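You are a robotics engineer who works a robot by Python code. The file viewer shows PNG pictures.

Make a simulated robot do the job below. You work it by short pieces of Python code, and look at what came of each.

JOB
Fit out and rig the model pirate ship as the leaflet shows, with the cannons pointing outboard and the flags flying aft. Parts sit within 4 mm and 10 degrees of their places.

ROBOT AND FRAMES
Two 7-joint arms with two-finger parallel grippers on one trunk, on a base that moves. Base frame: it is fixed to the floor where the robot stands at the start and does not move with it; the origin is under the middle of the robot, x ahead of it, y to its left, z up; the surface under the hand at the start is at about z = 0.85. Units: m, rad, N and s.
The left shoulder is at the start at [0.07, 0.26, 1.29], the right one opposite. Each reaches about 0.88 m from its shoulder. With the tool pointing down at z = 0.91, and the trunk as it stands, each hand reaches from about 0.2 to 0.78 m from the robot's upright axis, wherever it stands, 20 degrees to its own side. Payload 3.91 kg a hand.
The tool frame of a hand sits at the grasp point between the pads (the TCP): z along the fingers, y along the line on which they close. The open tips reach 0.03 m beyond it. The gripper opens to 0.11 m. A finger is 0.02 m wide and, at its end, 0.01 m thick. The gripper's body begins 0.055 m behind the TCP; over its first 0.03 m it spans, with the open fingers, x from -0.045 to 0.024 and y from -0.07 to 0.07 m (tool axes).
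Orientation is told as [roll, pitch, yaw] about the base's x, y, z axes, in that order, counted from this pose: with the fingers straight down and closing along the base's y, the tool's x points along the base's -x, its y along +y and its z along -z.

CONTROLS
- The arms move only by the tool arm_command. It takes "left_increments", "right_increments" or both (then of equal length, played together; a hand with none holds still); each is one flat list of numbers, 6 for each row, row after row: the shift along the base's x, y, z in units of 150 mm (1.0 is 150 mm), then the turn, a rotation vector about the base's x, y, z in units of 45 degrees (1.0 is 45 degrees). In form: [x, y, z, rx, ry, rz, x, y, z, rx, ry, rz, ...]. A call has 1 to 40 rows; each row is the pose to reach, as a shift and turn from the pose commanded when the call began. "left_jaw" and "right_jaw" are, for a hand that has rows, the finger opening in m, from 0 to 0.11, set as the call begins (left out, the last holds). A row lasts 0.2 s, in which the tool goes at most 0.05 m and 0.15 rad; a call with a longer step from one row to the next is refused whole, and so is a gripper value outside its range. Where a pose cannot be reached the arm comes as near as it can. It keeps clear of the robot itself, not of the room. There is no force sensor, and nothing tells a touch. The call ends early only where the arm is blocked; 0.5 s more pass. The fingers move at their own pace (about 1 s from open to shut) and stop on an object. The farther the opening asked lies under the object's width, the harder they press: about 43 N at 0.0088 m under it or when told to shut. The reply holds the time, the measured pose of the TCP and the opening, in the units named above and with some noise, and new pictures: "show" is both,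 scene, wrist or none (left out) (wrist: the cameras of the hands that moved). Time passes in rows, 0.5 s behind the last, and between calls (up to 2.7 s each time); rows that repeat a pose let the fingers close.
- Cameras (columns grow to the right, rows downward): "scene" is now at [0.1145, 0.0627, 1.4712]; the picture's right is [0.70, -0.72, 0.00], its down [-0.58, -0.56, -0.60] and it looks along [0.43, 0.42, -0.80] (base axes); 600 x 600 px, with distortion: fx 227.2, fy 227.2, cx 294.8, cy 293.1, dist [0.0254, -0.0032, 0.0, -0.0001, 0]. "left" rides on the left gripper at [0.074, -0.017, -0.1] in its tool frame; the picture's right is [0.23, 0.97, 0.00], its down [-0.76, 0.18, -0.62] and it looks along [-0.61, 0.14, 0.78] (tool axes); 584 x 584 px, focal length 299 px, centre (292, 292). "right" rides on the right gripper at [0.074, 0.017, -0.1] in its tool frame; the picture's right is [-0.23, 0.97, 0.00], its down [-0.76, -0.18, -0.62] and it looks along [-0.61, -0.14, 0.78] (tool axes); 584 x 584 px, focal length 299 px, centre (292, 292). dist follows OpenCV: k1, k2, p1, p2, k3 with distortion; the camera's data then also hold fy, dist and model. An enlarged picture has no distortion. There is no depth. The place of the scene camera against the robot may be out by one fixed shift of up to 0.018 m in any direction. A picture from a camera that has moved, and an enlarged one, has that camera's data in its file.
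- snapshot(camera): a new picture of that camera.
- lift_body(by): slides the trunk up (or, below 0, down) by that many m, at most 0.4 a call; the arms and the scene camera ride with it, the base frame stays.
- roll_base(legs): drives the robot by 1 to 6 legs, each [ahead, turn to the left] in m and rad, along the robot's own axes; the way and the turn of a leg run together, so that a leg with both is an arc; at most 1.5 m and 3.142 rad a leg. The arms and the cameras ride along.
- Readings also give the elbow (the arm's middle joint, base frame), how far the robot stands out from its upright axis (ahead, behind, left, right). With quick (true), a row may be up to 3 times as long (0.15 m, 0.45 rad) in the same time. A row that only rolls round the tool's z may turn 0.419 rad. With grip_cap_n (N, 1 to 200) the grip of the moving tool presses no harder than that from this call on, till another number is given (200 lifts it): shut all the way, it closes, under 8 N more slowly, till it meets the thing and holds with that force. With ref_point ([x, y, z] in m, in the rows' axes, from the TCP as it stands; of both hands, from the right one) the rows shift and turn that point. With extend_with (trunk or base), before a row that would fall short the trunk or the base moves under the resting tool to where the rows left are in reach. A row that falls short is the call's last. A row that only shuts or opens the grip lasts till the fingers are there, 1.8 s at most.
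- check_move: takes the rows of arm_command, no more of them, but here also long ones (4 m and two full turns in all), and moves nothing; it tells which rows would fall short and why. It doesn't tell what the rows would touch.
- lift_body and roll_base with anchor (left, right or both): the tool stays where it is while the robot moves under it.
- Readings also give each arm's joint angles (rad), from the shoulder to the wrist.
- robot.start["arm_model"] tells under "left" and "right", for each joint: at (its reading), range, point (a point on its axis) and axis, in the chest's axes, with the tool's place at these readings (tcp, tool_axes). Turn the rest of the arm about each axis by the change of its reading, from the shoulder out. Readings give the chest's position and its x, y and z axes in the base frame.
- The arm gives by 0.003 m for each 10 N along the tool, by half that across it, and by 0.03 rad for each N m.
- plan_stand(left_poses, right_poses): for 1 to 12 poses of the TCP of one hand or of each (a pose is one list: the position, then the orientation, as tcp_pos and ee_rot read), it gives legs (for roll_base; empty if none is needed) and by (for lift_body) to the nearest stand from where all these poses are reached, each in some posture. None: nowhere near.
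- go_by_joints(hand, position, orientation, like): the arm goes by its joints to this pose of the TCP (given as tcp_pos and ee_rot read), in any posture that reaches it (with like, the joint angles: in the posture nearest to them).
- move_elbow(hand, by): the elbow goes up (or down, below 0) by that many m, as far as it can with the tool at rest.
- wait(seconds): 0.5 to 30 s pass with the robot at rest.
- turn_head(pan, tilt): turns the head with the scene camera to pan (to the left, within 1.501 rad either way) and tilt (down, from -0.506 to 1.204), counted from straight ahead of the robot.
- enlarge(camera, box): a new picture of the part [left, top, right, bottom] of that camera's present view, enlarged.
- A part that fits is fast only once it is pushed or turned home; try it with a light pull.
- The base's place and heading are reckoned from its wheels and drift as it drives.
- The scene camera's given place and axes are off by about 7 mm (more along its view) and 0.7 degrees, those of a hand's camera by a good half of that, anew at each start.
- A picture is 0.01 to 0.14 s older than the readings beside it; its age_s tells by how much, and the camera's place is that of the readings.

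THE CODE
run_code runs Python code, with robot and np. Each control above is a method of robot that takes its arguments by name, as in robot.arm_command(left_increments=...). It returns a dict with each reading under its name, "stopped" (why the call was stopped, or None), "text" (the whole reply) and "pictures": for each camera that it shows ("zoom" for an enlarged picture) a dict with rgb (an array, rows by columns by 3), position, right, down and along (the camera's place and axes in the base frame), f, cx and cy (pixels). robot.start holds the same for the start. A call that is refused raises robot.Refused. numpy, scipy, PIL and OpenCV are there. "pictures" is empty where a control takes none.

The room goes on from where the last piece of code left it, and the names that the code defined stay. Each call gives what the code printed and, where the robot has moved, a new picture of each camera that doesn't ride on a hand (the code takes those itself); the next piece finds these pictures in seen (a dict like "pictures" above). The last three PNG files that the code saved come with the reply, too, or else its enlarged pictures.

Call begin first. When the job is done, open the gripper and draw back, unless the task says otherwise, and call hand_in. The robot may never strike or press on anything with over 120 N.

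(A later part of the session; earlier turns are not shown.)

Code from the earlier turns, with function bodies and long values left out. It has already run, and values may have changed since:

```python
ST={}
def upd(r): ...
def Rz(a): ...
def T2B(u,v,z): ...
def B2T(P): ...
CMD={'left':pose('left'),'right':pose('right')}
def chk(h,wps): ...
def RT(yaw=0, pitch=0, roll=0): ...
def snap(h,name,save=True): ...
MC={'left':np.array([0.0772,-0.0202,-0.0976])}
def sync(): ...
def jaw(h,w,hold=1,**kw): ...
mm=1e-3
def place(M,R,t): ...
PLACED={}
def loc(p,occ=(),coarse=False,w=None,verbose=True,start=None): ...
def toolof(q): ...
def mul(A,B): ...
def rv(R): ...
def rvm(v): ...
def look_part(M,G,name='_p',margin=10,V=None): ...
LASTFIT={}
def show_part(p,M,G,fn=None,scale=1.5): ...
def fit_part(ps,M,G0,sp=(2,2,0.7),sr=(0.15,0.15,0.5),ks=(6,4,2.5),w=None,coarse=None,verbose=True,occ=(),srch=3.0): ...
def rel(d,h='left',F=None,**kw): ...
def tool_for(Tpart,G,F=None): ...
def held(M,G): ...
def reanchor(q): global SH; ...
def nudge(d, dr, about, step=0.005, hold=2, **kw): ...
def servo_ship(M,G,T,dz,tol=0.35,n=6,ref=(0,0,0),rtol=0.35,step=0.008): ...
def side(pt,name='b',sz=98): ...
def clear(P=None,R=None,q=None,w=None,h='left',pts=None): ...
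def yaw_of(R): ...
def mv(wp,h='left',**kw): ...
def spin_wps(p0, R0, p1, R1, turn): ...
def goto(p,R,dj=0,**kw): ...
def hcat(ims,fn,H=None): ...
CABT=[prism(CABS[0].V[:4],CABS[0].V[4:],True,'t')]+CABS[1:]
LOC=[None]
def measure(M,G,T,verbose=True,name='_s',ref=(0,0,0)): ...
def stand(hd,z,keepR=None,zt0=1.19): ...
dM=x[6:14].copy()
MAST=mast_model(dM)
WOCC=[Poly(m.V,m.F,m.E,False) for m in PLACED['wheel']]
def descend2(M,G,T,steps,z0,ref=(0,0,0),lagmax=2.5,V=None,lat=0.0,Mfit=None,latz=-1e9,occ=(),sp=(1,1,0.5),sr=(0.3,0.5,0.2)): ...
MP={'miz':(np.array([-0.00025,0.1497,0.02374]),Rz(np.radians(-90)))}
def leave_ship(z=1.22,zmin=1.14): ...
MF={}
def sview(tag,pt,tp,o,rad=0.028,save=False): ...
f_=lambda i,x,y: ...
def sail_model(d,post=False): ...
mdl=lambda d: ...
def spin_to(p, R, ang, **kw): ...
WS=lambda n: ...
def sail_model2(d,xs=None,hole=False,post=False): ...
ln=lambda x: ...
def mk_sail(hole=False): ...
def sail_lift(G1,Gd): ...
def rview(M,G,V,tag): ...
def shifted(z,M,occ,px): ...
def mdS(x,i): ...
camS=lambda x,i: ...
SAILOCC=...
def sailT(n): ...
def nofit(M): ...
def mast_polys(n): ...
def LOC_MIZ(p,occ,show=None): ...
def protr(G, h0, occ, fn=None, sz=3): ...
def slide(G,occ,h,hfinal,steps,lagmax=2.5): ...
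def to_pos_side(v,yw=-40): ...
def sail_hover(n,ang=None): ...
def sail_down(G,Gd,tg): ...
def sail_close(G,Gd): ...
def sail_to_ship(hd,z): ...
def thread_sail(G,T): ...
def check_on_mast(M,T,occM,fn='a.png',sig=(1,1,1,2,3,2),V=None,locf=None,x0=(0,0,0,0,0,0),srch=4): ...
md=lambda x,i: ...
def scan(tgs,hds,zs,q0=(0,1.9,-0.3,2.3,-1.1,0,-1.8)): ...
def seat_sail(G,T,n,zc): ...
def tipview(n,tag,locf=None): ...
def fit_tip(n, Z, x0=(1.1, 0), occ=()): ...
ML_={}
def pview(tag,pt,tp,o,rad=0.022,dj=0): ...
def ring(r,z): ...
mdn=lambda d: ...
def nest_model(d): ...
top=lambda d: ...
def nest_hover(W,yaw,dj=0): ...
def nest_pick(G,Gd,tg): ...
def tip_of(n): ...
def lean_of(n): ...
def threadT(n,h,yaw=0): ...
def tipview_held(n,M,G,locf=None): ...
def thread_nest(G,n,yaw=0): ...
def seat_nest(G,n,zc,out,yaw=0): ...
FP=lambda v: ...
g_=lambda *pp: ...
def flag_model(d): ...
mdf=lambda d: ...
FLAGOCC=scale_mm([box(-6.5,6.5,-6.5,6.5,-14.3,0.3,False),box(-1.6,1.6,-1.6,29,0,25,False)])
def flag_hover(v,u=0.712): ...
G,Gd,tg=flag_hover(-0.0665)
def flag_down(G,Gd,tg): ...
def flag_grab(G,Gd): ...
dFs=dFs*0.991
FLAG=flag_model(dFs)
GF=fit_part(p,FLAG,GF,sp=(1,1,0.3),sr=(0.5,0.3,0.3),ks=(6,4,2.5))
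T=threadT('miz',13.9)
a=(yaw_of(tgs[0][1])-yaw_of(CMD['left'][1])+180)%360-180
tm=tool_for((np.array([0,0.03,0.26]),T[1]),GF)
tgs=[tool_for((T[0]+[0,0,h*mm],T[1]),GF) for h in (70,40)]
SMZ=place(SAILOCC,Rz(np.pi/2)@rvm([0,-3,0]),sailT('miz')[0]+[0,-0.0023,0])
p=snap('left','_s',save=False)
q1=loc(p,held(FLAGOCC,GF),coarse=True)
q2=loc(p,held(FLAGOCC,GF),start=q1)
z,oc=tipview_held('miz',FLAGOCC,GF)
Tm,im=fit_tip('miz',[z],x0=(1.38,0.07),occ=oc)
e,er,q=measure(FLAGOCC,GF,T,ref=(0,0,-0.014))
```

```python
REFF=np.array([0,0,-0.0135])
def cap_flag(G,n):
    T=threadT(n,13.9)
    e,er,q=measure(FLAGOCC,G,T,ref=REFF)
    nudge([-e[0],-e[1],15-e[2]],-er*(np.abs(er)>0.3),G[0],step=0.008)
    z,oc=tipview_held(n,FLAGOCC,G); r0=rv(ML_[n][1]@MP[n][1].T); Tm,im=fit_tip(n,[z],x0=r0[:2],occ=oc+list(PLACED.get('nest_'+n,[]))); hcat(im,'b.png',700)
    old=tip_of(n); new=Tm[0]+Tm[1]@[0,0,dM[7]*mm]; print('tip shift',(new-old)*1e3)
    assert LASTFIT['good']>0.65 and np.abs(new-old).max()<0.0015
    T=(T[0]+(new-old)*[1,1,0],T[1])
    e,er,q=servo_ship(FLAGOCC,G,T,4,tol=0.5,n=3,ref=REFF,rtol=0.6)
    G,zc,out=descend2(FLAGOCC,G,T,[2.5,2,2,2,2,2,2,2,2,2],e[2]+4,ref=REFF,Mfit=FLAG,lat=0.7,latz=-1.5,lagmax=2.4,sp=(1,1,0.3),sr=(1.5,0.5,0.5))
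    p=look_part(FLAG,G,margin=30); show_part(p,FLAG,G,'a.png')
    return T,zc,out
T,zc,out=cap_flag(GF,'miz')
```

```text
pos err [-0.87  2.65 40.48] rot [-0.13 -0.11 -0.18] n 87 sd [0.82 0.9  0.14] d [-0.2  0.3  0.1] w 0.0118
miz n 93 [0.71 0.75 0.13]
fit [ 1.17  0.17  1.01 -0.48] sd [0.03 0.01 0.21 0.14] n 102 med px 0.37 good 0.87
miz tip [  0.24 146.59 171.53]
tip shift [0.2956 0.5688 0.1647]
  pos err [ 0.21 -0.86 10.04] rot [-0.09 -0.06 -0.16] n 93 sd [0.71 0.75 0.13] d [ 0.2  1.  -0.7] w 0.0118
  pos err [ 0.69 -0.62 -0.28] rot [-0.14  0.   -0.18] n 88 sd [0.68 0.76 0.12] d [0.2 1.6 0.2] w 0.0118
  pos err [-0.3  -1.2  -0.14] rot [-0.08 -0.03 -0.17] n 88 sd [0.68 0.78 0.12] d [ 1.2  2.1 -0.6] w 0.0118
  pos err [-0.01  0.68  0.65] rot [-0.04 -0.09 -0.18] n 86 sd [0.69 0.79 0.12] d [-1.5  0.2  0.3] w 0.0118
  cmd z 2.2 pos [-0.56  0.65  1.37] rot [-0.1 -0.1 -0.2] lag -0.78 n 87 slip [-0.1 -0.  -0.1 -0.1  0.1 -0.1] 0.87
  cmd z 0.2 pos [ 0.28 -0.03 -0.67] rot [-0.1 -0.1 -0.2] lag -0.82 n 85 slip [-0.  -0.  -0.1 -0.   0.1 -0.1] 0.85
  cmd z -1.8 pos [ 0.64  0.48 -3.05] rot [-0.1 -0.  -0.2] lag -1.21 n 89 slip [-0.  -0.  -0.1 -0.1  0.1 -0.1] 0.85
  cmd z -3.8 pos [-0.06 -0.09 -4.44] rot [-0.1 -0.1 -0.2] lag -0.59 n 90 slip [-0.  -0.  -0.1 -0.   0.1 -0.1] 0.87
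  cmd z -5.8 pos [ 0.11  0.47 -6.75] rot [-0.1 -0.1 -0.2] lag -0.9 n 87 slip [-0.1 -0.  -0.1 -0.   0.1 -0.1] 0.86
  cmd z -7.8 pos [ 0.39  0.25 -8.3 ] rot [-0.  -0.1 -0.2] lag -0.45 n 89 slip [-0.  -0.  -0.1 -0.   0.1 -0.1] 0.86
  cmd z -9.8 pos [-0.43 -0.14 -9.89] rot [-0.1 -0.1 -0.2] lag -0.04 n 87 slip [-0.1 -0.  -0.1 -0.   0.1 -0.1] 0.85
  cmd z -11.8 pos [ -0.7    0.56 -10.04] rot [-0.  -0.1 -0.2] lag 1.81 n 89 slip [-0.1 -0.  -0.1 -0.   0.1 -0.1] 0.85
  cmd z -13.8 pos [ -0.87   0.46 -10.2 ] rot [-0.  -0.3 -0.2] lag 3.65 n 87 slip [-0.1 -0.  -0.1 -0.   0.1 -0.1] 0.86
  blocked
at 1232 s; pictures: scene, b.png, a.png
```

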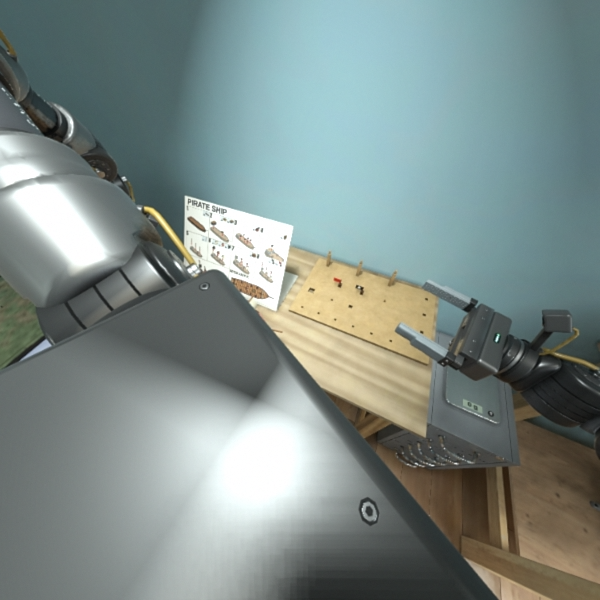

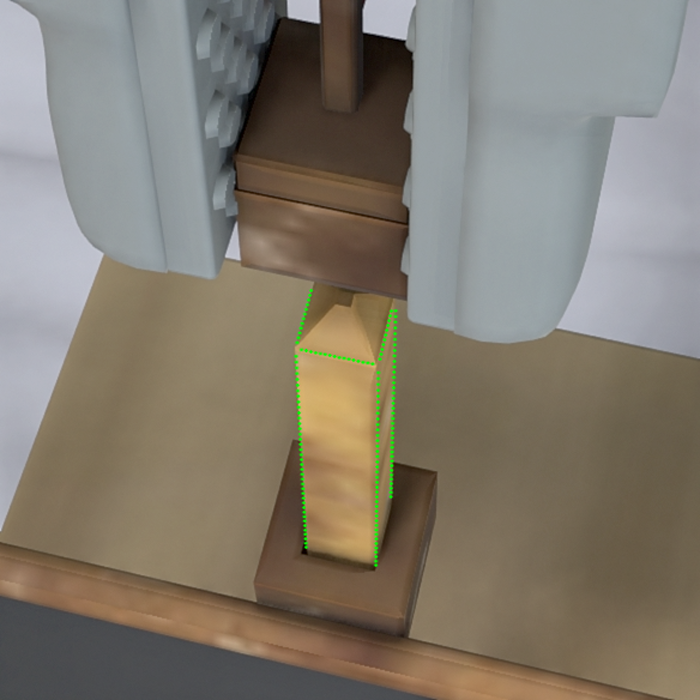

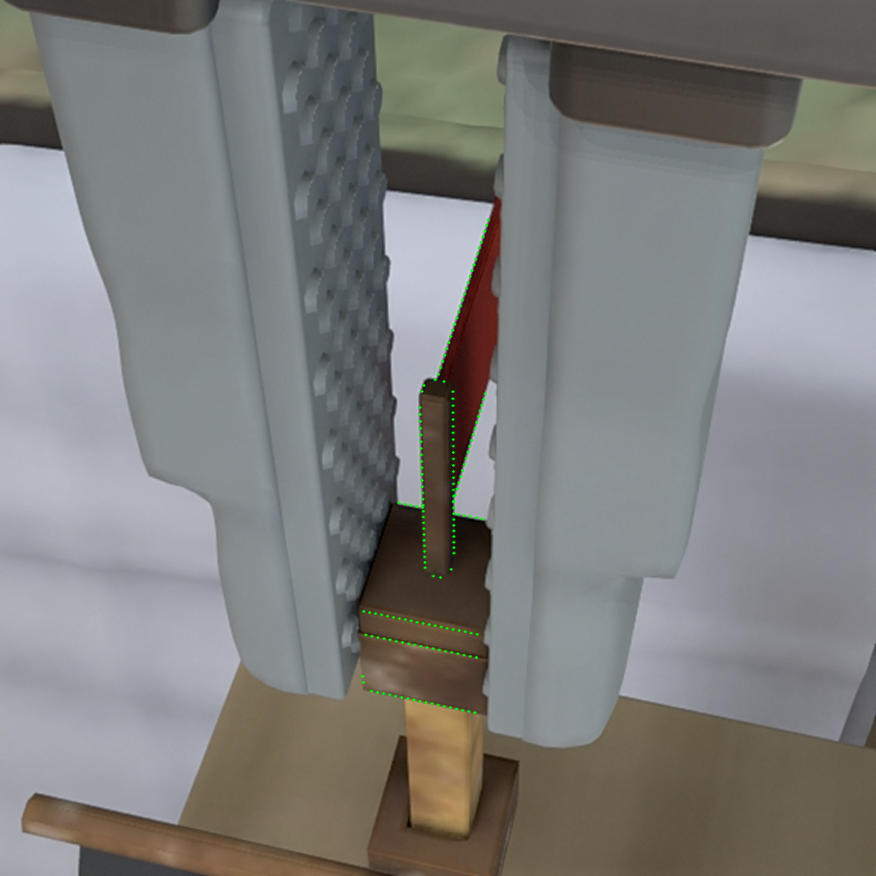

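```python
def flag_release(G,n,T,zc,out,straighten=True):
    Tn=(MF[n][0]+MF[n][1]@np.array([0,0,(dM[7]+3.9)*mm]),np.eye(3))
    nudge([0,0,out[0][2]-zc-1.0],[0,0,0],G[0])
    if straighten:
        e,er,q=measure(FLAGOCC,G,Tn,ref=(0,0,-0.008))
        nudge([-e[0],-e[1],0],-er*[1,0,0],G[0]+G[1]@[0,0,-0.008],step=0.001)
        e,er,q=measure(FLAGOCC,G,Tn,ref=(0,0,-0.008))
    nudge([0,0,0.6],[0,0,0],G[0])
    jaw('left',0.032,hold=5,verbose=False); rel((0,0,50),step=0.008,hold=2,verbose=False)
    PLACED['flag_'+n]=place(FLAGOCC,Tn[1],Tn[0])
    x=check_on_mast(FLAG,Tn,(),sig=(1,3,0.3,3,1,2),x0=(0,-1.5,0,0,0,0))
    return Tn
Tn=flag_release(GF,'miz',T,zc,out)
side(np.array([0,0.15,0.16]),'b',sz=110);
```

```text
pos err [-0.23 -2.44 -0.17] rot [ 1.28 -0.11  0.07] n 89 sd [0.6  0.67 0.11] d [-1.1  0.9 -0.7] w 0.0118
  pos err [ 0.06 -0.96 -0.13] rot [ 0.16 -0.    0.01] n 87 sd [0.64 0.75 0.11] d [ 0.4  0.7 -1.1] w 0.0118
n 96
fit [-0.18 -1.91  0.4  -5.61 -0.27 -0.1 ] sd [0.02 0.08 0.17 0.11 0.04 0.04] n 268 med px 0.32 good 0.83
at 1238 s; pictures: scene, a.png, b.png
```

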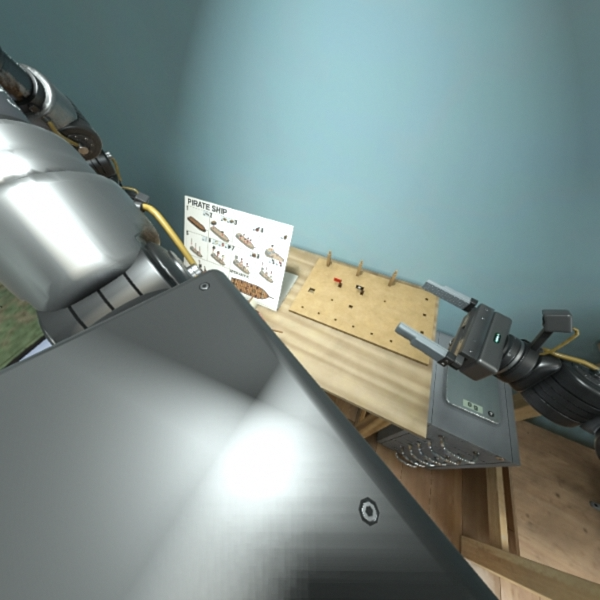

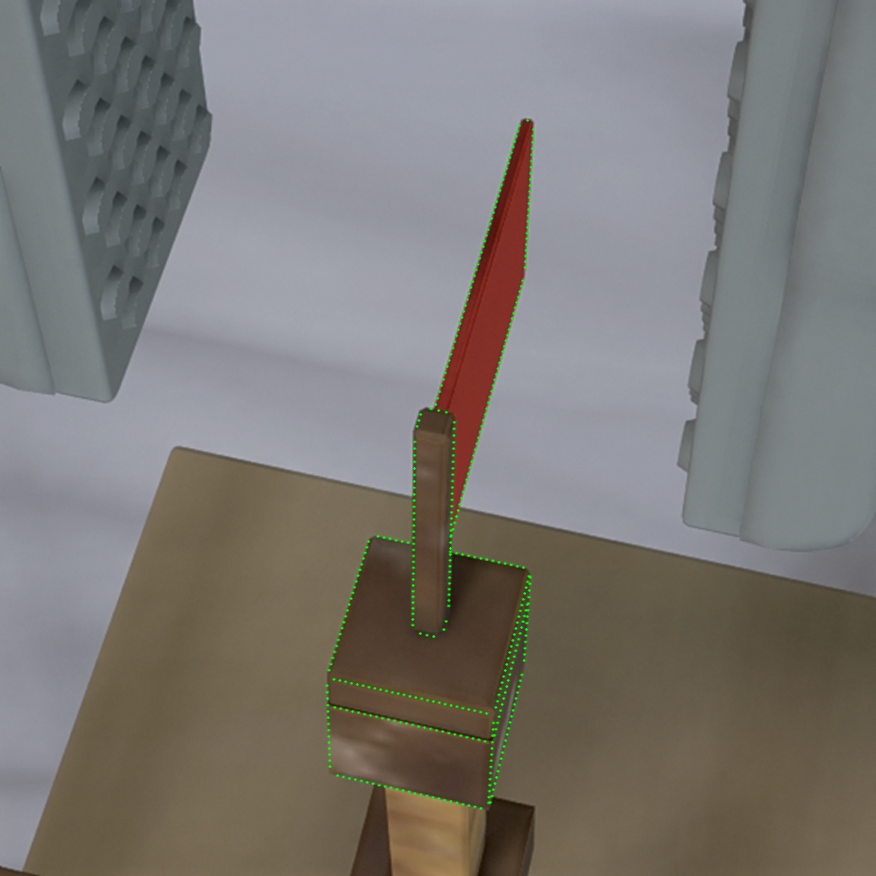

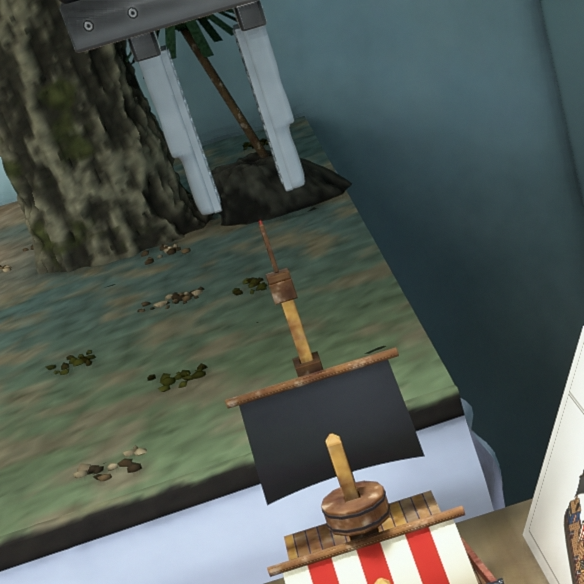

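```python
leave_ship(z=1.23,zmin=1.18)
stand(-0.72,1.24,zt0=1.23)
ZFT=0.8752
goto(T2B(0.68,0.0,1.08),RT(90,0),verbose=False)
G,Gd,tg=flag_hover(0.020,0.711)
snap('left','b');
```

```text
base [0.0032, -0.0002, -0.734] None left T [ 0.5468 -0.1286  1.3406]
chest [0.0022, 0.001, 1.239] None
left at T [0.7111 0.0212 0.9942] err mm [ 0.1  1.2 -1.5] rot err [-0.4  -0.11 -0.16] w 0.0318
   q [0.038, 1.902, -0.421, 1.854, -1.11, 0.216, -1.806] leaflet 0.181 elbow, wall 0.077 hand
left at T [0.7107 0.0213 0.9395] err mm [-0.3  1.3 -1.2] rot err [-0.29 -0.17 -0.11] w 0.0318
   q [-0.049, 1.792, -0.401, 1.81, -1.075, 0.113, -1.836] leaflet 0.139 elbow, wall 0.077 hand
fit [-1.57 -2.63  0.47  0.12  0.15  0.12] sd [0.03 0.09 0.21 0.11 0.04 0.05] n 265 med px 0.26 good 0.87
offset [-1.6 -2.6  0.5] rot [0.12 0.15 0.12] 0.6958430409431458 0.8716981132075472
at 1253 s; pictures: scene, a.png, b.png
```

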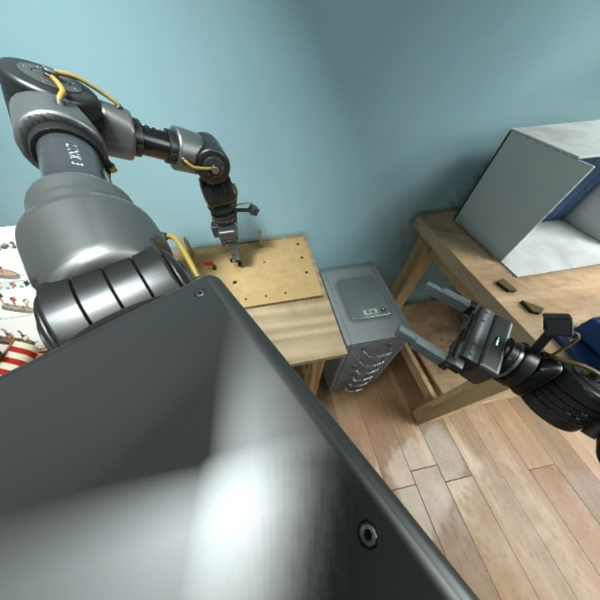

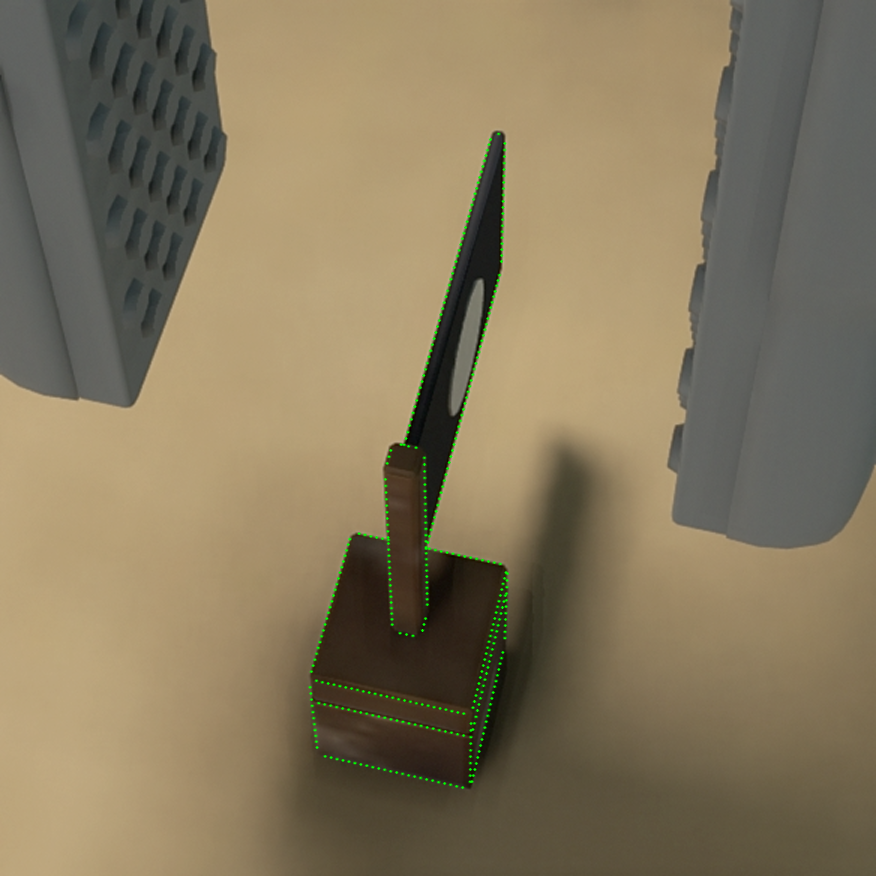

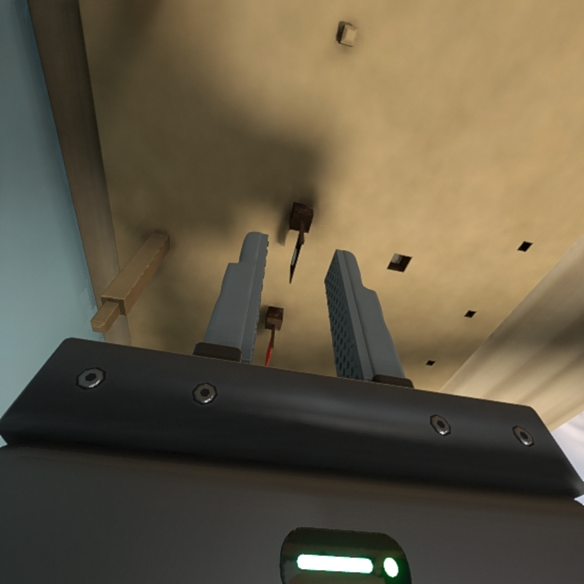

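```python
r=upd(robot.move_elbow(hand='left',by=0.06)); sync(); print(clear())
p=look_part(FLAG,G,margin=14); G=fit_part(p,FLAG,G,srch=5,sp=(5,5,1.5),sr=(0.2,0.2,1),ks=(8,5,3,2))
G=flag_down(G,Gd,tg); print(clear())
e=Gd[1].T@(G[0]-Gd[0])*1e3
if np.abs(e).max()<1.3: GF=flag_grab(G,Gd)
```

```text
leaflet 0.200 forearm, wall 0.077 hand
fit [-0.45  0.09  0.38  0.06 -0.08 -0.1 ] sd [0.03 0.1  0.22 0.12 0.04 0.05] n 263 med px 0.28 good 0.78
fit [-0.6   0.03 -0.35  0.34  0.25  0.14] sd [0.02 0.08 0.14 0.1  0.04 0.04] n 291 med px 0.42 good 0.78
  part err [-0.6   0.03 -0.35] [0.34 0.25 0.14] tcp z 0.9086 cmd 0.9089
fit [ 0.96 -0.35 -0.76  0.35  0.19  0.1 ] sd [0.02 0.08 0.13 0.1  0.04 0.04] n 296 med px 0.47 good 0.76
  part err [ 0.96 -0.35 -0.76] [0.35 0.19 0.1 ] tcp z 0.8978 cmd 0.8966
fit [ 0.04  1.19 -0.87  0.34  0.2   0.09] sd [0.02 0.08 0.13 0.1  0.04 0.04] n 292 med px 0.46 good 0.78
  part err [ 0.04  1.19 -0.87] [0.34 0.2  0.09] tcp z 0.8971 cmd 0.8958
fit [ 0.43 -0.37  0.75  0.31  0.2   0.09] sd [0.02 0.08 0.13 0.1  0.04 0.04] n 298 med px 0.41 good 0.74
  part err [ 0.43 -0.37  0.75] [0.31 0.2  0.09] tcp z 0.8964 cmd 0.895
leaflet 0.180 forearm, wall 0.078 hand
left at T [0.7106 0.0177 0.8962] err mm [ 1.3 -0.   1.2] rot err [-0.06 -0.   -0.19] w 0.0114
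fit [-0.61 -0.01 -0.06  0.31 -0.06 -0.15] sd [0.04 0.15 0.24 0.14 0.07 0.08] n 152 med px 0.4 good 0.72
closed [ 0.38  0.18 19.81] [ 0.62  0.15 -0.06]
left at T [0.7096 0.0188 0.9026] err mm [ 0.4  1.1 -0.4] rot err [-0.06 -0.   -0.19] w 0.0114
fit [ 0.03 -0.11  0.18 -0.16 -0.03 -0.01] sd [0.04 0.14 0.23 0.13 0.07 0.08] n 153 med px 0.36 good 0.75
lifted [ 0.49  0.15 19.63] [ 0.45  0.12 -0.07]
left at T [0.7086 0.0177 0.9186] err mm [-0.7 -0.  -1.4] rot err [-0.17 -0.   -0.19] w 0.0114
fit [-0.02  0.13 -0.2   0.18 -0.    0.06] sd [0.04 0.15 0.25 0.14 0.07 0.08] n 151 med px 0.41 good 0.75
lifted [ 0.36  0.17 19.83] [ 0.63  0.11 -0.01]
at 1264 s; pictures: scene, a.png
```

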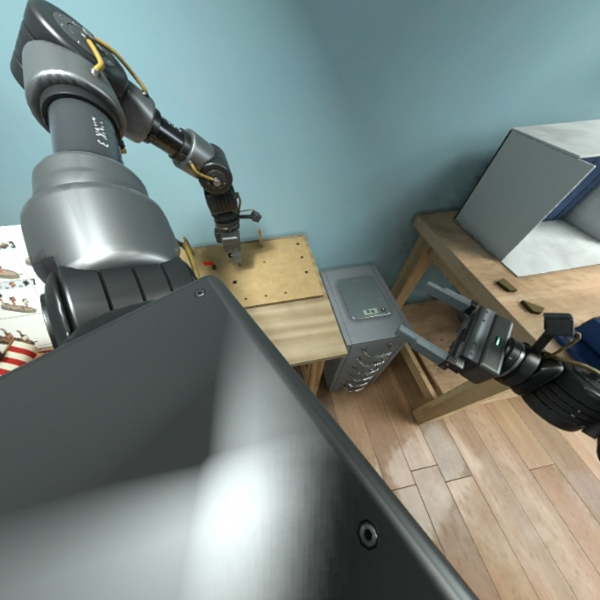

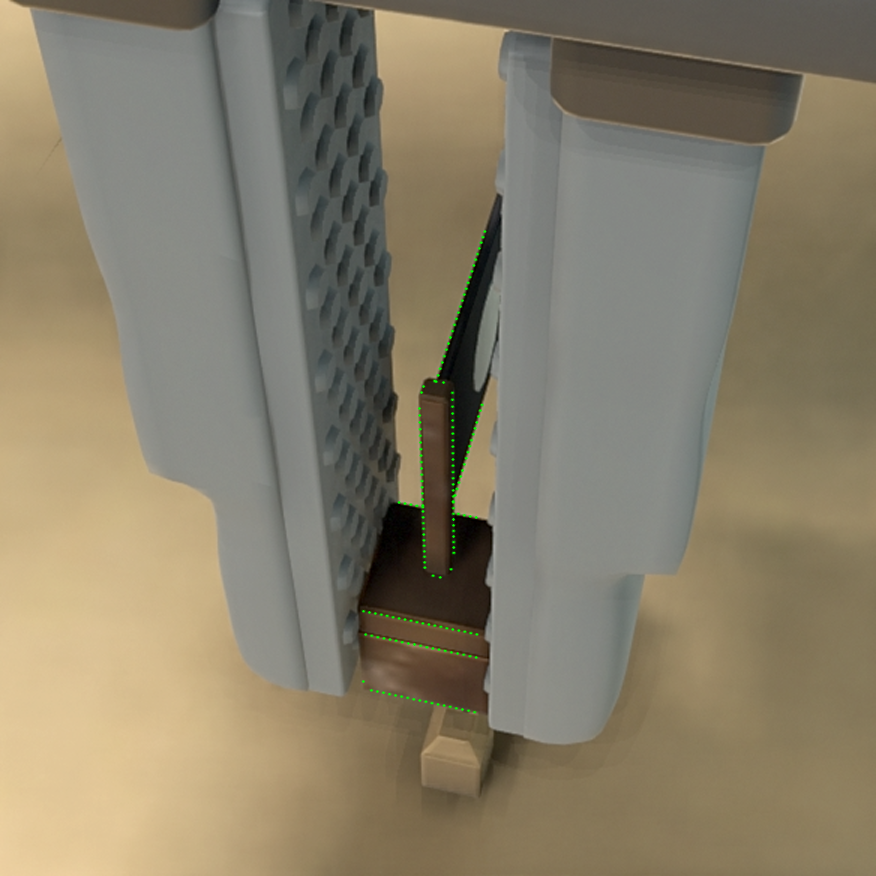

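```python
rel((0,0,60),step=0.02,verbose=False)
mv([(T2B(0.62,-0.04,1.12),CMD['left'][1])],verbose=False)
stand(-0.1,1.35,zt0=1.23)
def flag_over(n):
    T=threadT(n,13.9)
    tgs=[tool_for((T[0]+[0,0,h*mm],T[1]),GF) for h in (100,40,-16)]
    a=(yaw_of(tgs[0][1])-yaw_of(CMD['left'][1])+180)%360-180
    t=chk('left',spin_wps(*CMD['left'],tgs[0][0],tgs[0][1],a)+tgs[1:]); print(a,t); assert 'every row' in t
    mv(spin_wps(*CMD['left'],tgs[0][0],tgs[0][1],a)+[tgs[1]],hold=2)
    p=snap('left','b'); q1=loc(p,held(FLAGOCC,GF),coarse=True); q2=loc(p,held(FLAGOCC,GF),start=q1); reanchor(q2)
    z,oc=tipview_held(n,FLAGOCC,GF); r0=rv(ML_[n][1]@MP[n][1].T); Tm,im=fit_tip(n,[z],x0=r0[:2],occ=oc+PLACED['nest_'+n]); hcat(im,'a.png',700)
    print('stored',tip_of(n)*1e3); return Tm
Tm=flag_over('main')
```

```text
chest [0.0025, 0.0007, 1.3465] None
base [0.0015, 0.0011, -0.086] None left T [0.5159 0.2216 1.3394]
-35.55433855650867 every row is in reach
left at T [0.4065 0.49   1.1003] err mm [-0.8  2.3  0.9] rot err [-0.27  0.16 -0.14] w 0.0114
   q [0.74, 2.142, -1.236, 2.197, -1.012, 0.103, -2.52] leaflet 0.171 finger, wall 0.382 hand
coarse 27 / 27
loc n 83 / 83 med 0.063 d mm [-0.04  1.17 -0.73] d deg [ 0.02 -0.02  0.1 ] sd [0.87 0.37 0.13]
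loc n 83 / 83 med 0.062 d mm [-0.02  1.17 -0.73] d deg [ 0.02 -0.01  0.1 ] sd [0.63 0.31 0.11]
ship moved by [ 0.5 -1.   0.7] -0.1
main n 82 [0.63 0.31 0.11]
fit [ 1.35 -0.06  0.94 -0.14] sd [0.03 0.01 0.29 0.15] n 74 med px 0.35 good 0.86
main tip [ -0.12  -3.59 140.02]
stored [ -0.2738  -3.4692 139.917 ]
at 1277 s; pictures: scene, b.png, a.png
```

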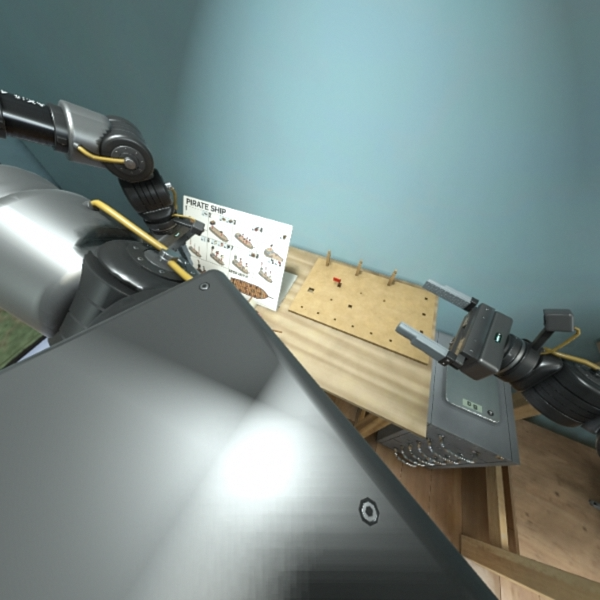

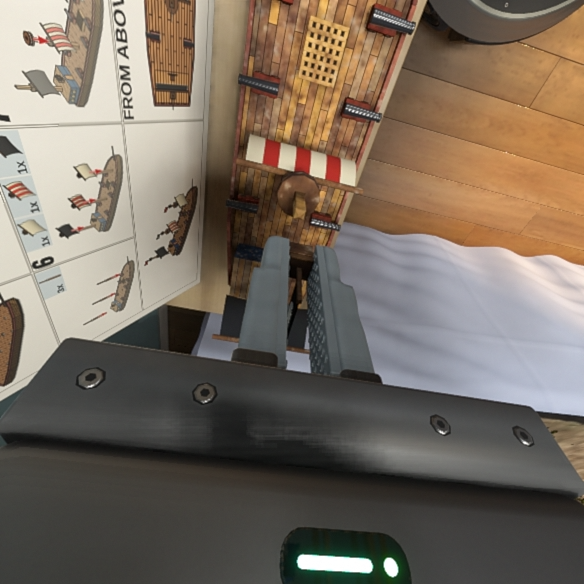

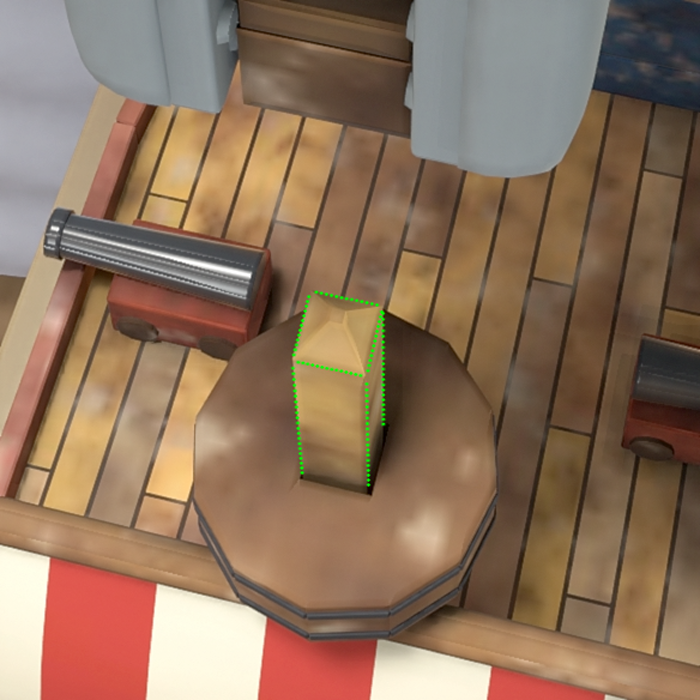

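```python
T,zc,out=cap_flag(GF,'main')
if abs(out[0][2]+10.1)<0.9: Tn=flag_release(GF,'main',T,zc,out)
```

```text
pos err [ 0.71  2.13 40.04] rot [-0.26  0.15 -0.02] n 82 sd [0.63 0.31 0.11] d [ 0.   0.1 -0. ] w 0.0114
main n 97 [0.47 0.23 0.1 ]
fit [ 1.35  0.06  0.56 -0.2 ] sd [0.03 0.01 0.25 0.15] n 76 med px 0.34 good 0.84
main tip [  0.18  -3.59 139.95]
tip shift [ 0.4576 -0.1177  0.0238]
  pos err [ 0.21 -0.62 11.08] rot [-0.12  0.3  -0.02] n 96 sd [0.47 0.24 0.1 ] d [ 0.4 -1.  -0.7] w 0.0114
  pos err [0.06 0.86 0.12] rot [ 0.04 -0.25  0.  ] n 94 sd [0.44 0.23 0.09] d [-0.  -1.9  0.3] w 0.0114
  pos err [-0.12 -0.31 -0.13] rot [-0.01 -0.19 -0.03] n 94 sd [0.44 0.22 0.09] d [ 0.2 -1.5 -0.9] w 0.0114
  cmd z 1.4 pos [ 0.35 -0.1   1.51] rot [ 0.  -0.2 -0. ] lag 0.14 n 94 slip [ 0.  -0.1  0.2 -0.1  0.  -0.1] 0.81
  cmd z -0.6 pos [-0.77 -0.58 -0.62] rot [-0.  -0.2 -0. ] lag 0.01 n 94 slip [ 0.  -0.1  0.2 -0.1  0.  -0.1] 0.81
  cmd z -2.6 pos [-0.34 -0.05 -2.58] rot [-0.1 -0.2 -0. ] lag 0.05 n 93 slip [ 0.  -0.1  0.2 -0.1  0.  -0.1] 0.79
  cmd z -4.6 pos [-0.09 -0.09 -4.86] rot [-0.  -0.2 -0. ] lag -0.23 n 92 slip [ 0.  -0.1  0.3 -0.2 -0.1 -0.1] 0.80
  cmd z -6.6 pos [-0.08  0.03 -6.39] rot [ 0.  -0.2 -0. ] lag 0.24 n 92 slip [ 0.1 -0.2  0.3 -0.1 -0.  -0. ] 0.79
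  cmd z -8.6 pos [-0.64 -0.13 -9.34] rot [-0.  -0.2 -0. ] lag -0.71 n 93 slip [ 0.  -0.1  0.1 -0.1 -0.  -0. ] 0.77
  cmd z -10.6 pos [ -0.33   0.26 -10.83] rot [-0.1 -0.3 -0. ] lag -0.2 n 93 slip [ 0.  -0.1  0.1 -0.1  0.  -0.1] 0.81
  cmd z -12.6 pos [ -0.08   0.12 -11.22] rot [-0.  -0.3 -0. ] lag 1.41 n 92 slip [ 0.  -0.1  0.1 -0.1  0.  -0.1] 0.79
  cmd z -14.6 pos [ -0.9   -0.95 -11.27] rot [ 0.1 -0.3  0. ] lag 3.36 n 92 slip [ 0.  -0.1  0.1 -0.1  0.1 -0.1] 0.81
  blocked
at 1287 s; pictures: scene, b.png, a.png
```

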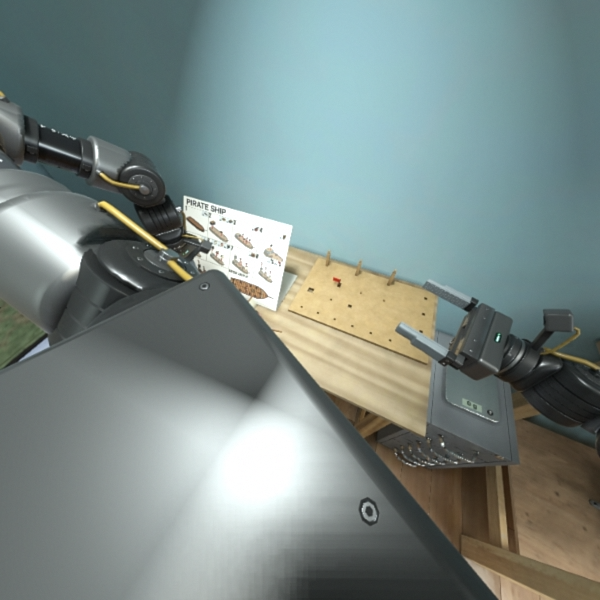

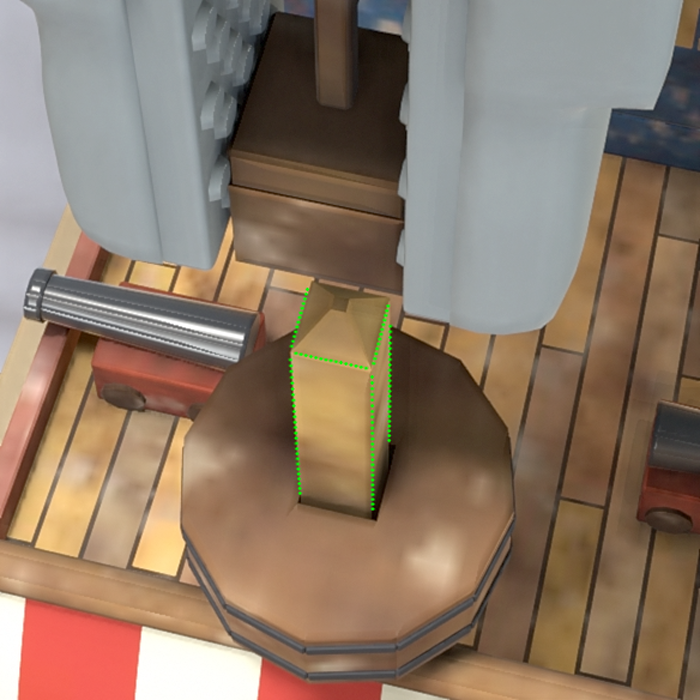

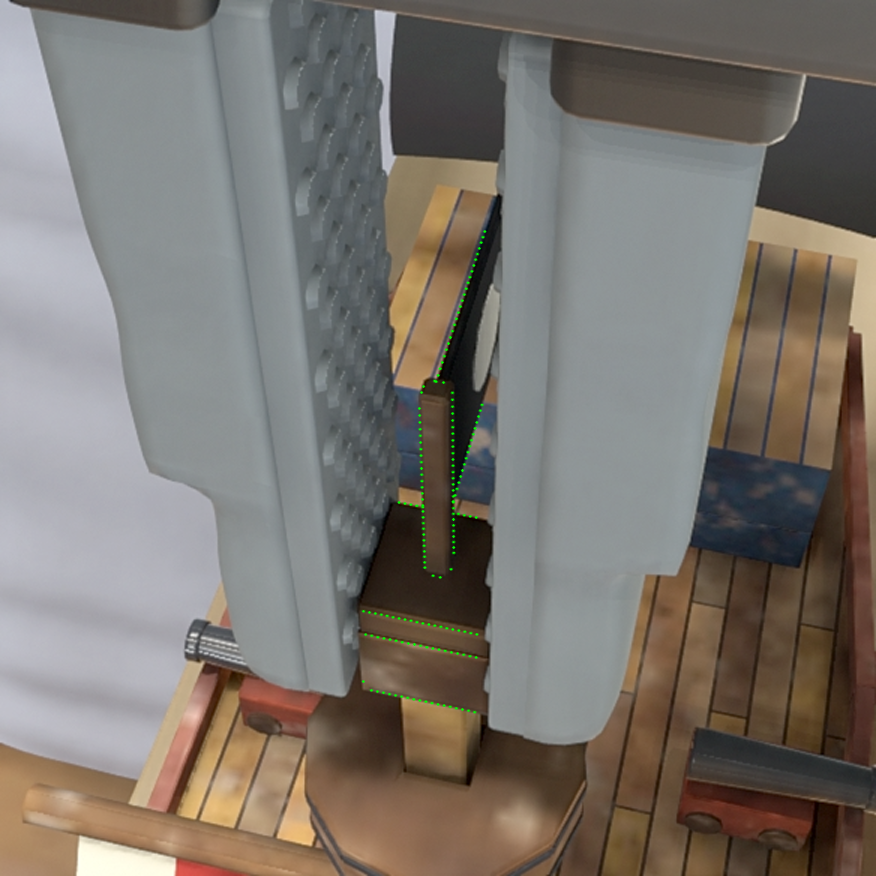

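```python
Tn=flag_release(GF,'main',T,zc,out)
side(np.array([0,0.05,0.14]),'b',sz=130);
```

```text
pos err [ 0.44 -4.05 -1.24] rot [ 1.32 -0.36  0.16] n 93 sd [0.39 0.22 0.08] d [ 0.5 -1.   0. ] w 0.0114
  pos err [-0.97 -0.21 -1.21] rot [ 0.16 -0.37  0.11] n 93 sd [0.39 0.22 0.07] d [-0.5 -0.6  0.3] w 0.0114
n 77
fit [ 0.34 -3.21 -0.05 -1.08  0.06 -0.01] sd [0.02 0.07 0.17 0.11 0.04 0.05] n 264 med px 0.26 good 0.78
at 1293 s; pictures: scene, a.png, b.png
```

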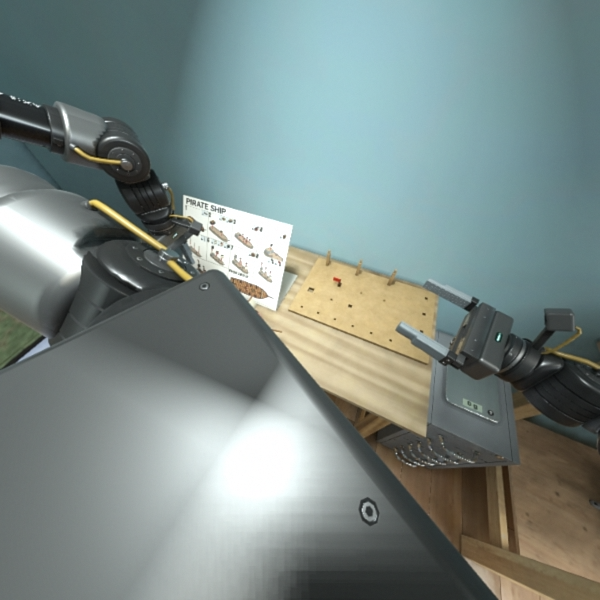

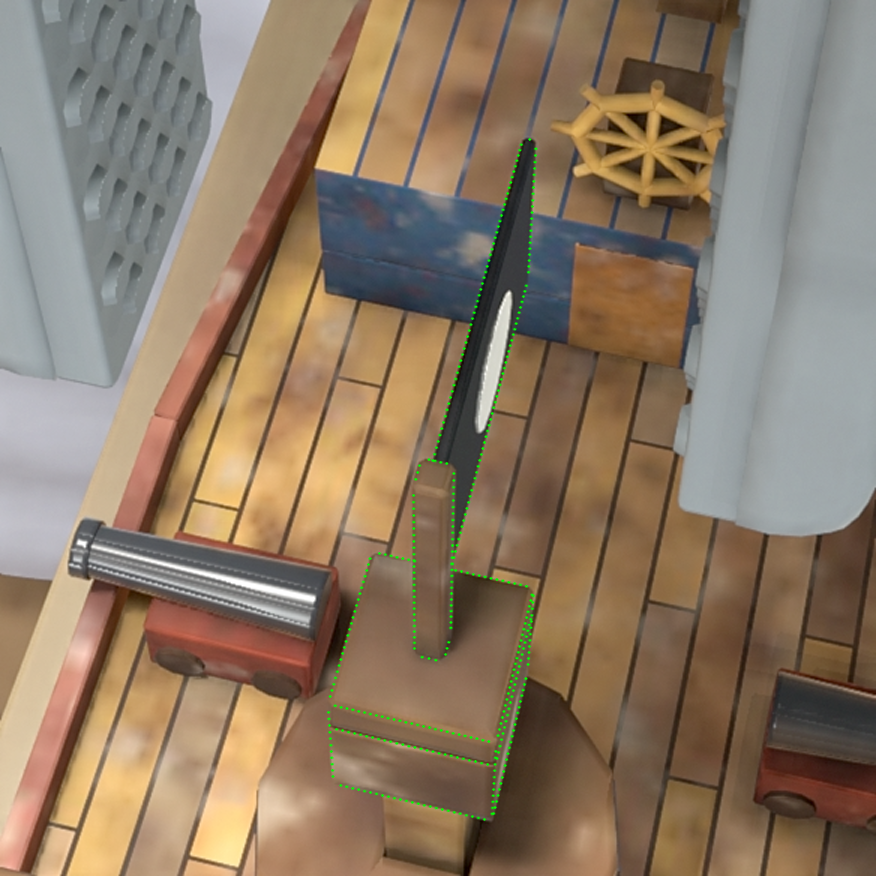

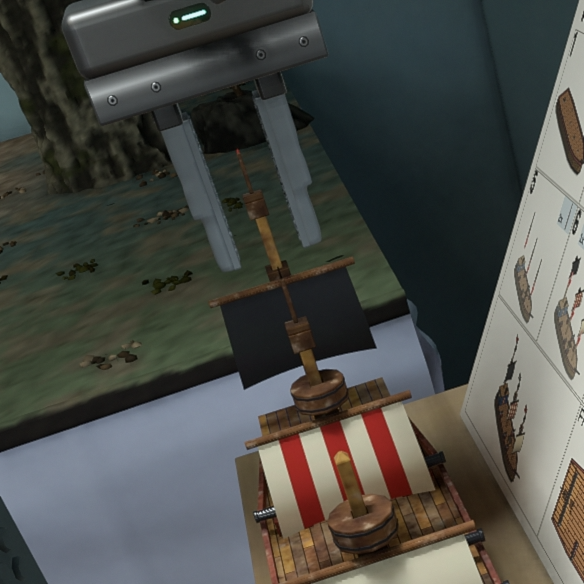

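```python
leave_ship(z=1.23,zmin=1.18)
stand(-0.72,1.29,zt0=1.23)
goto(T2B(0.68,0.05,1.08),RT(90,0))
G,Gd,tg=flag_hover(0.102,0.710)
```

```text
base [0.0017, -0.0026, -0.727] None left T [ 0.548  -0.1253  1.2853]
chest [0.0024, -0.0004, 1.2898] None
left at T [0.6793 0.0502 1.0816] err mm [-0.7  0.2  1.6] rot err [-0.23 -0.    0.01] w 0.0316
   q [0.318, 1.988, -0.618, 2.0, -1.157, 0.248, -1.777] leaflet 0.184 hand, wall 0.109 hand
left at T [0.711  0.1036 0.9958] err mm [1.  1.6 0.1] rot err [-0.23 -0.    0.01] w 0.0316
   q [0.347, 1.915, -0.946, 1.833, -0.934, 0.175, -1.967] leaflet 0.136 hand, wall 0.077 hand
left at T [0.7097 0.1024 0.9416] err mm [-0.3  0.4  0.9] rot err [-0.23 -0.11  0.01] w 0.0316
   q [0.312, 1.812, -1.007, 1.777, -0.857, 0.096, -1.983] leaflet 0.125 hand, wall 0.078 hand
fit [-0.2   1.72  0.68  0.11  0.07  0.27] sd [0.03 0.1  0.22 0.11 0.04 0.04] n 259 med px 0.3 good 0.87
offset [-0.2  1.7  0.7] rot [0.11 0.07 0.27] 0.7520985007286072 0.8687258687258688
at 1306 s; pictures: scene, a.png
```

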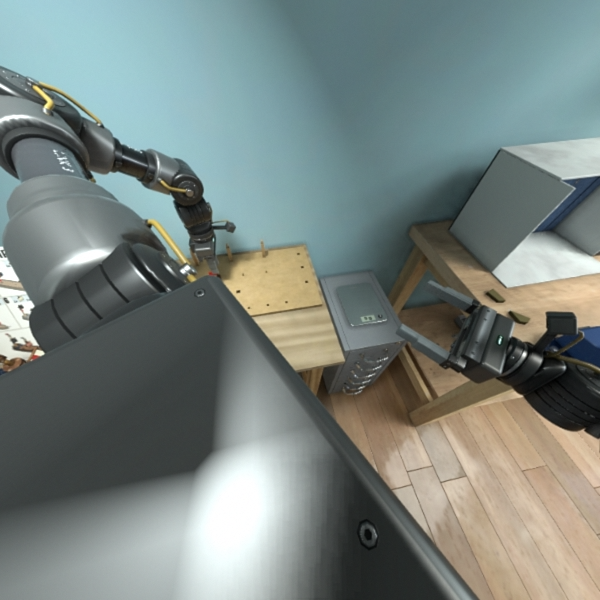

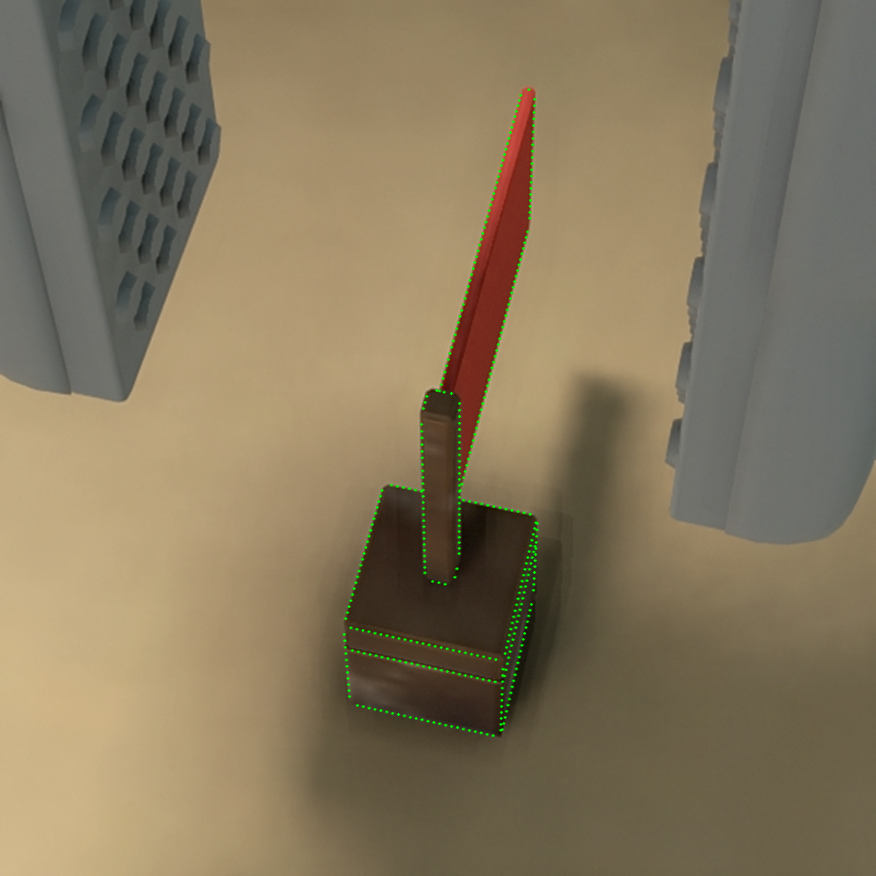

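```python
G=flag_down(G,Gd,tg); print(clear())
e=Gd[1].T@(G[0]-Gd[0])*1e3
if np.abs(e).max()<1.3: GF=flag_grab(G,Gd)
```

```text
fit [-1.43 -0.53  1.15  0.3   0.14  0.2 ] sd [0.02 0.08 0.14 0.1  0.04 0.04] n 297 med px 0.44 good 0.8
  part err [-1.43 -0.53  1.15] [0.3  0.14 0.2 ] tcp z 0.9068 cmd 0.9075
fit [-0.07  0.73 -0.01  0.3   0.14  0.19] sd [0.02 0.08 0.13 0.09 0.04 0.04] n 295 med px 0.43 good 0.8
  part err [-0.07  0.73 -0.01] [0.3  0.14 0.19] tcp z 0.8962 cmd 0.8966
fit [ 0.23 -0.59  0.43  0.27  0.17  0.19] sd [0.02 0.08 0.13 0.1  0.04 0.04] n 298 med px 0.43 good 0.82
  part err [ 0.23 -0.59  0.43] [0.27 0.17 0.19] tcp z 0.8958 cmd 0.8966
leaflet 0.114 forearm, wall 0.079 hand
left at T [0.7091 0.1047 0.8958] err mm [ 0.6  1.  -0.8] rot err [-0.06 -0.    0.26] w 0.0118
fit [-0.35  0.04 -0.15  0.11 -0.04 -0.42] sd [0.04 0.15 0.24 0.14 0.07 0.08] n 155 med px 0.42 good 0.77
closed [ 0.56  0.12 20.22] [ 0.38  0.14 -0.23]
left at T [0.7082 0.105  0.9044] err mm [-0.2  1.3 -0.2] rot err [-0.06 -0.    0.26] w 0.0118
fit [ 0.02 -0.02  0.04 -0.02  0.    0.02] sd [0.05 0.15 0.24 0.13 0.07 0.08] n 155 med px 0.42 good 0.83
lifted [ 0.58  0.11 20.18] [ 0.37  0.14 -0.21]
left at T [0.7093 0.1051 0.9207] err mm [ 0.9  1.4 -0.9] rot err [-0.06 -0.    0.26] w 0.0118
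fit [-0.    0.01 -0.02 -0.12 -0.02  0.02] sd [0.04 0.14 0.24 0.13 0.07 0.08] n 153 med px 0.41 good 0.84
lifted [ 0.57  0.11 20.2 ] [ 0.25  0.12 -0.19]
at 1315 s; pictures: scene, a.png
```

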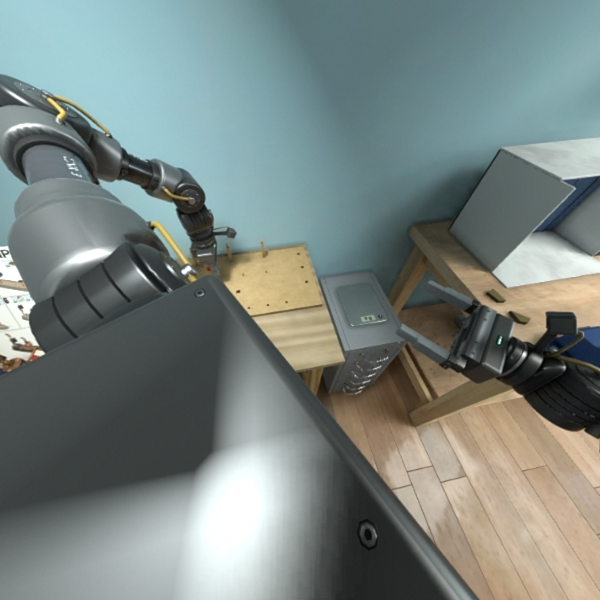

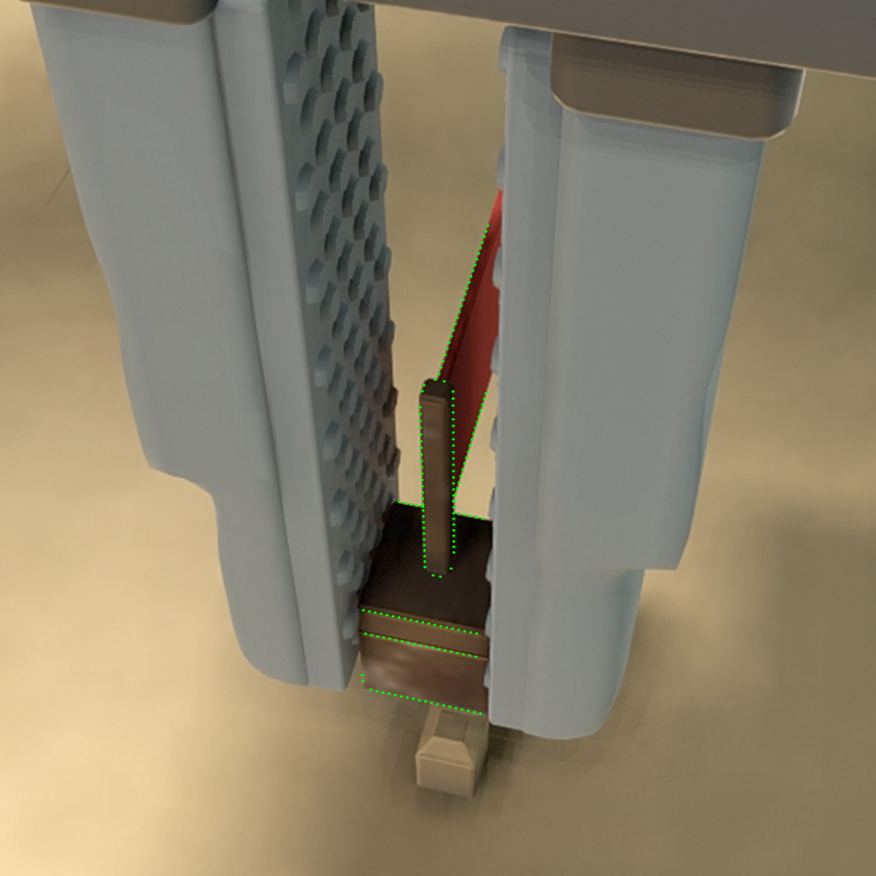

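```python
rel((0,0,60),step=0.02,verbose=False)
mv([(T2B(0.64,-0.02,1.12),CMD['left'][1])],verbose=False)
stand(0.25,1.28,zt0=1.25)
Tm=flag_over('fore')
```

```text
base [0.0012, 0.0028, 0.283] None left T [0.397  0.3946 1.2591]
-57.093352224782095 every row is in reach
left at T [0.4119 0.3275 1.1001] err mm [ 1.9  0.7 -0.4] rot err [-0.03  0.04 -0.03] w 0.0118
   q [-0.668, 2.372, 0.532, 2.353, -0.953, 0.216, -1.733] leaflet 0.169 finger, wall 0.376 hand
coarse 4 / 4
loc n 19 / 20 med 0.076 d mm [ 2.65 -3.3  -0.25] d deg [ 0.19  0.18 -0.2 ] sd [2.16 0.84 0.68]
loc n 19 / 20 med 0.086 d mm [ 1.68 -2.61  0.24] d deg [ 0.05 -0.01 -0.19] sd [0.86 0.58 0.51]
ship moved by [-3.2  1.5 -0.2] 0.19
fore n 19 [0.86 0.56 0.5 ]
fit [ 1.32 -0.    0.44 -0.19] sd [0.03 0.01 0.26 0.15] n 77 med px 0.28 good 0.83
fore tip [   0.   -163.52  139.97]
stored [  -0.2317 -163.4672  139.9159]
at 1326 s; pictures: scene, b.png, a.png
```

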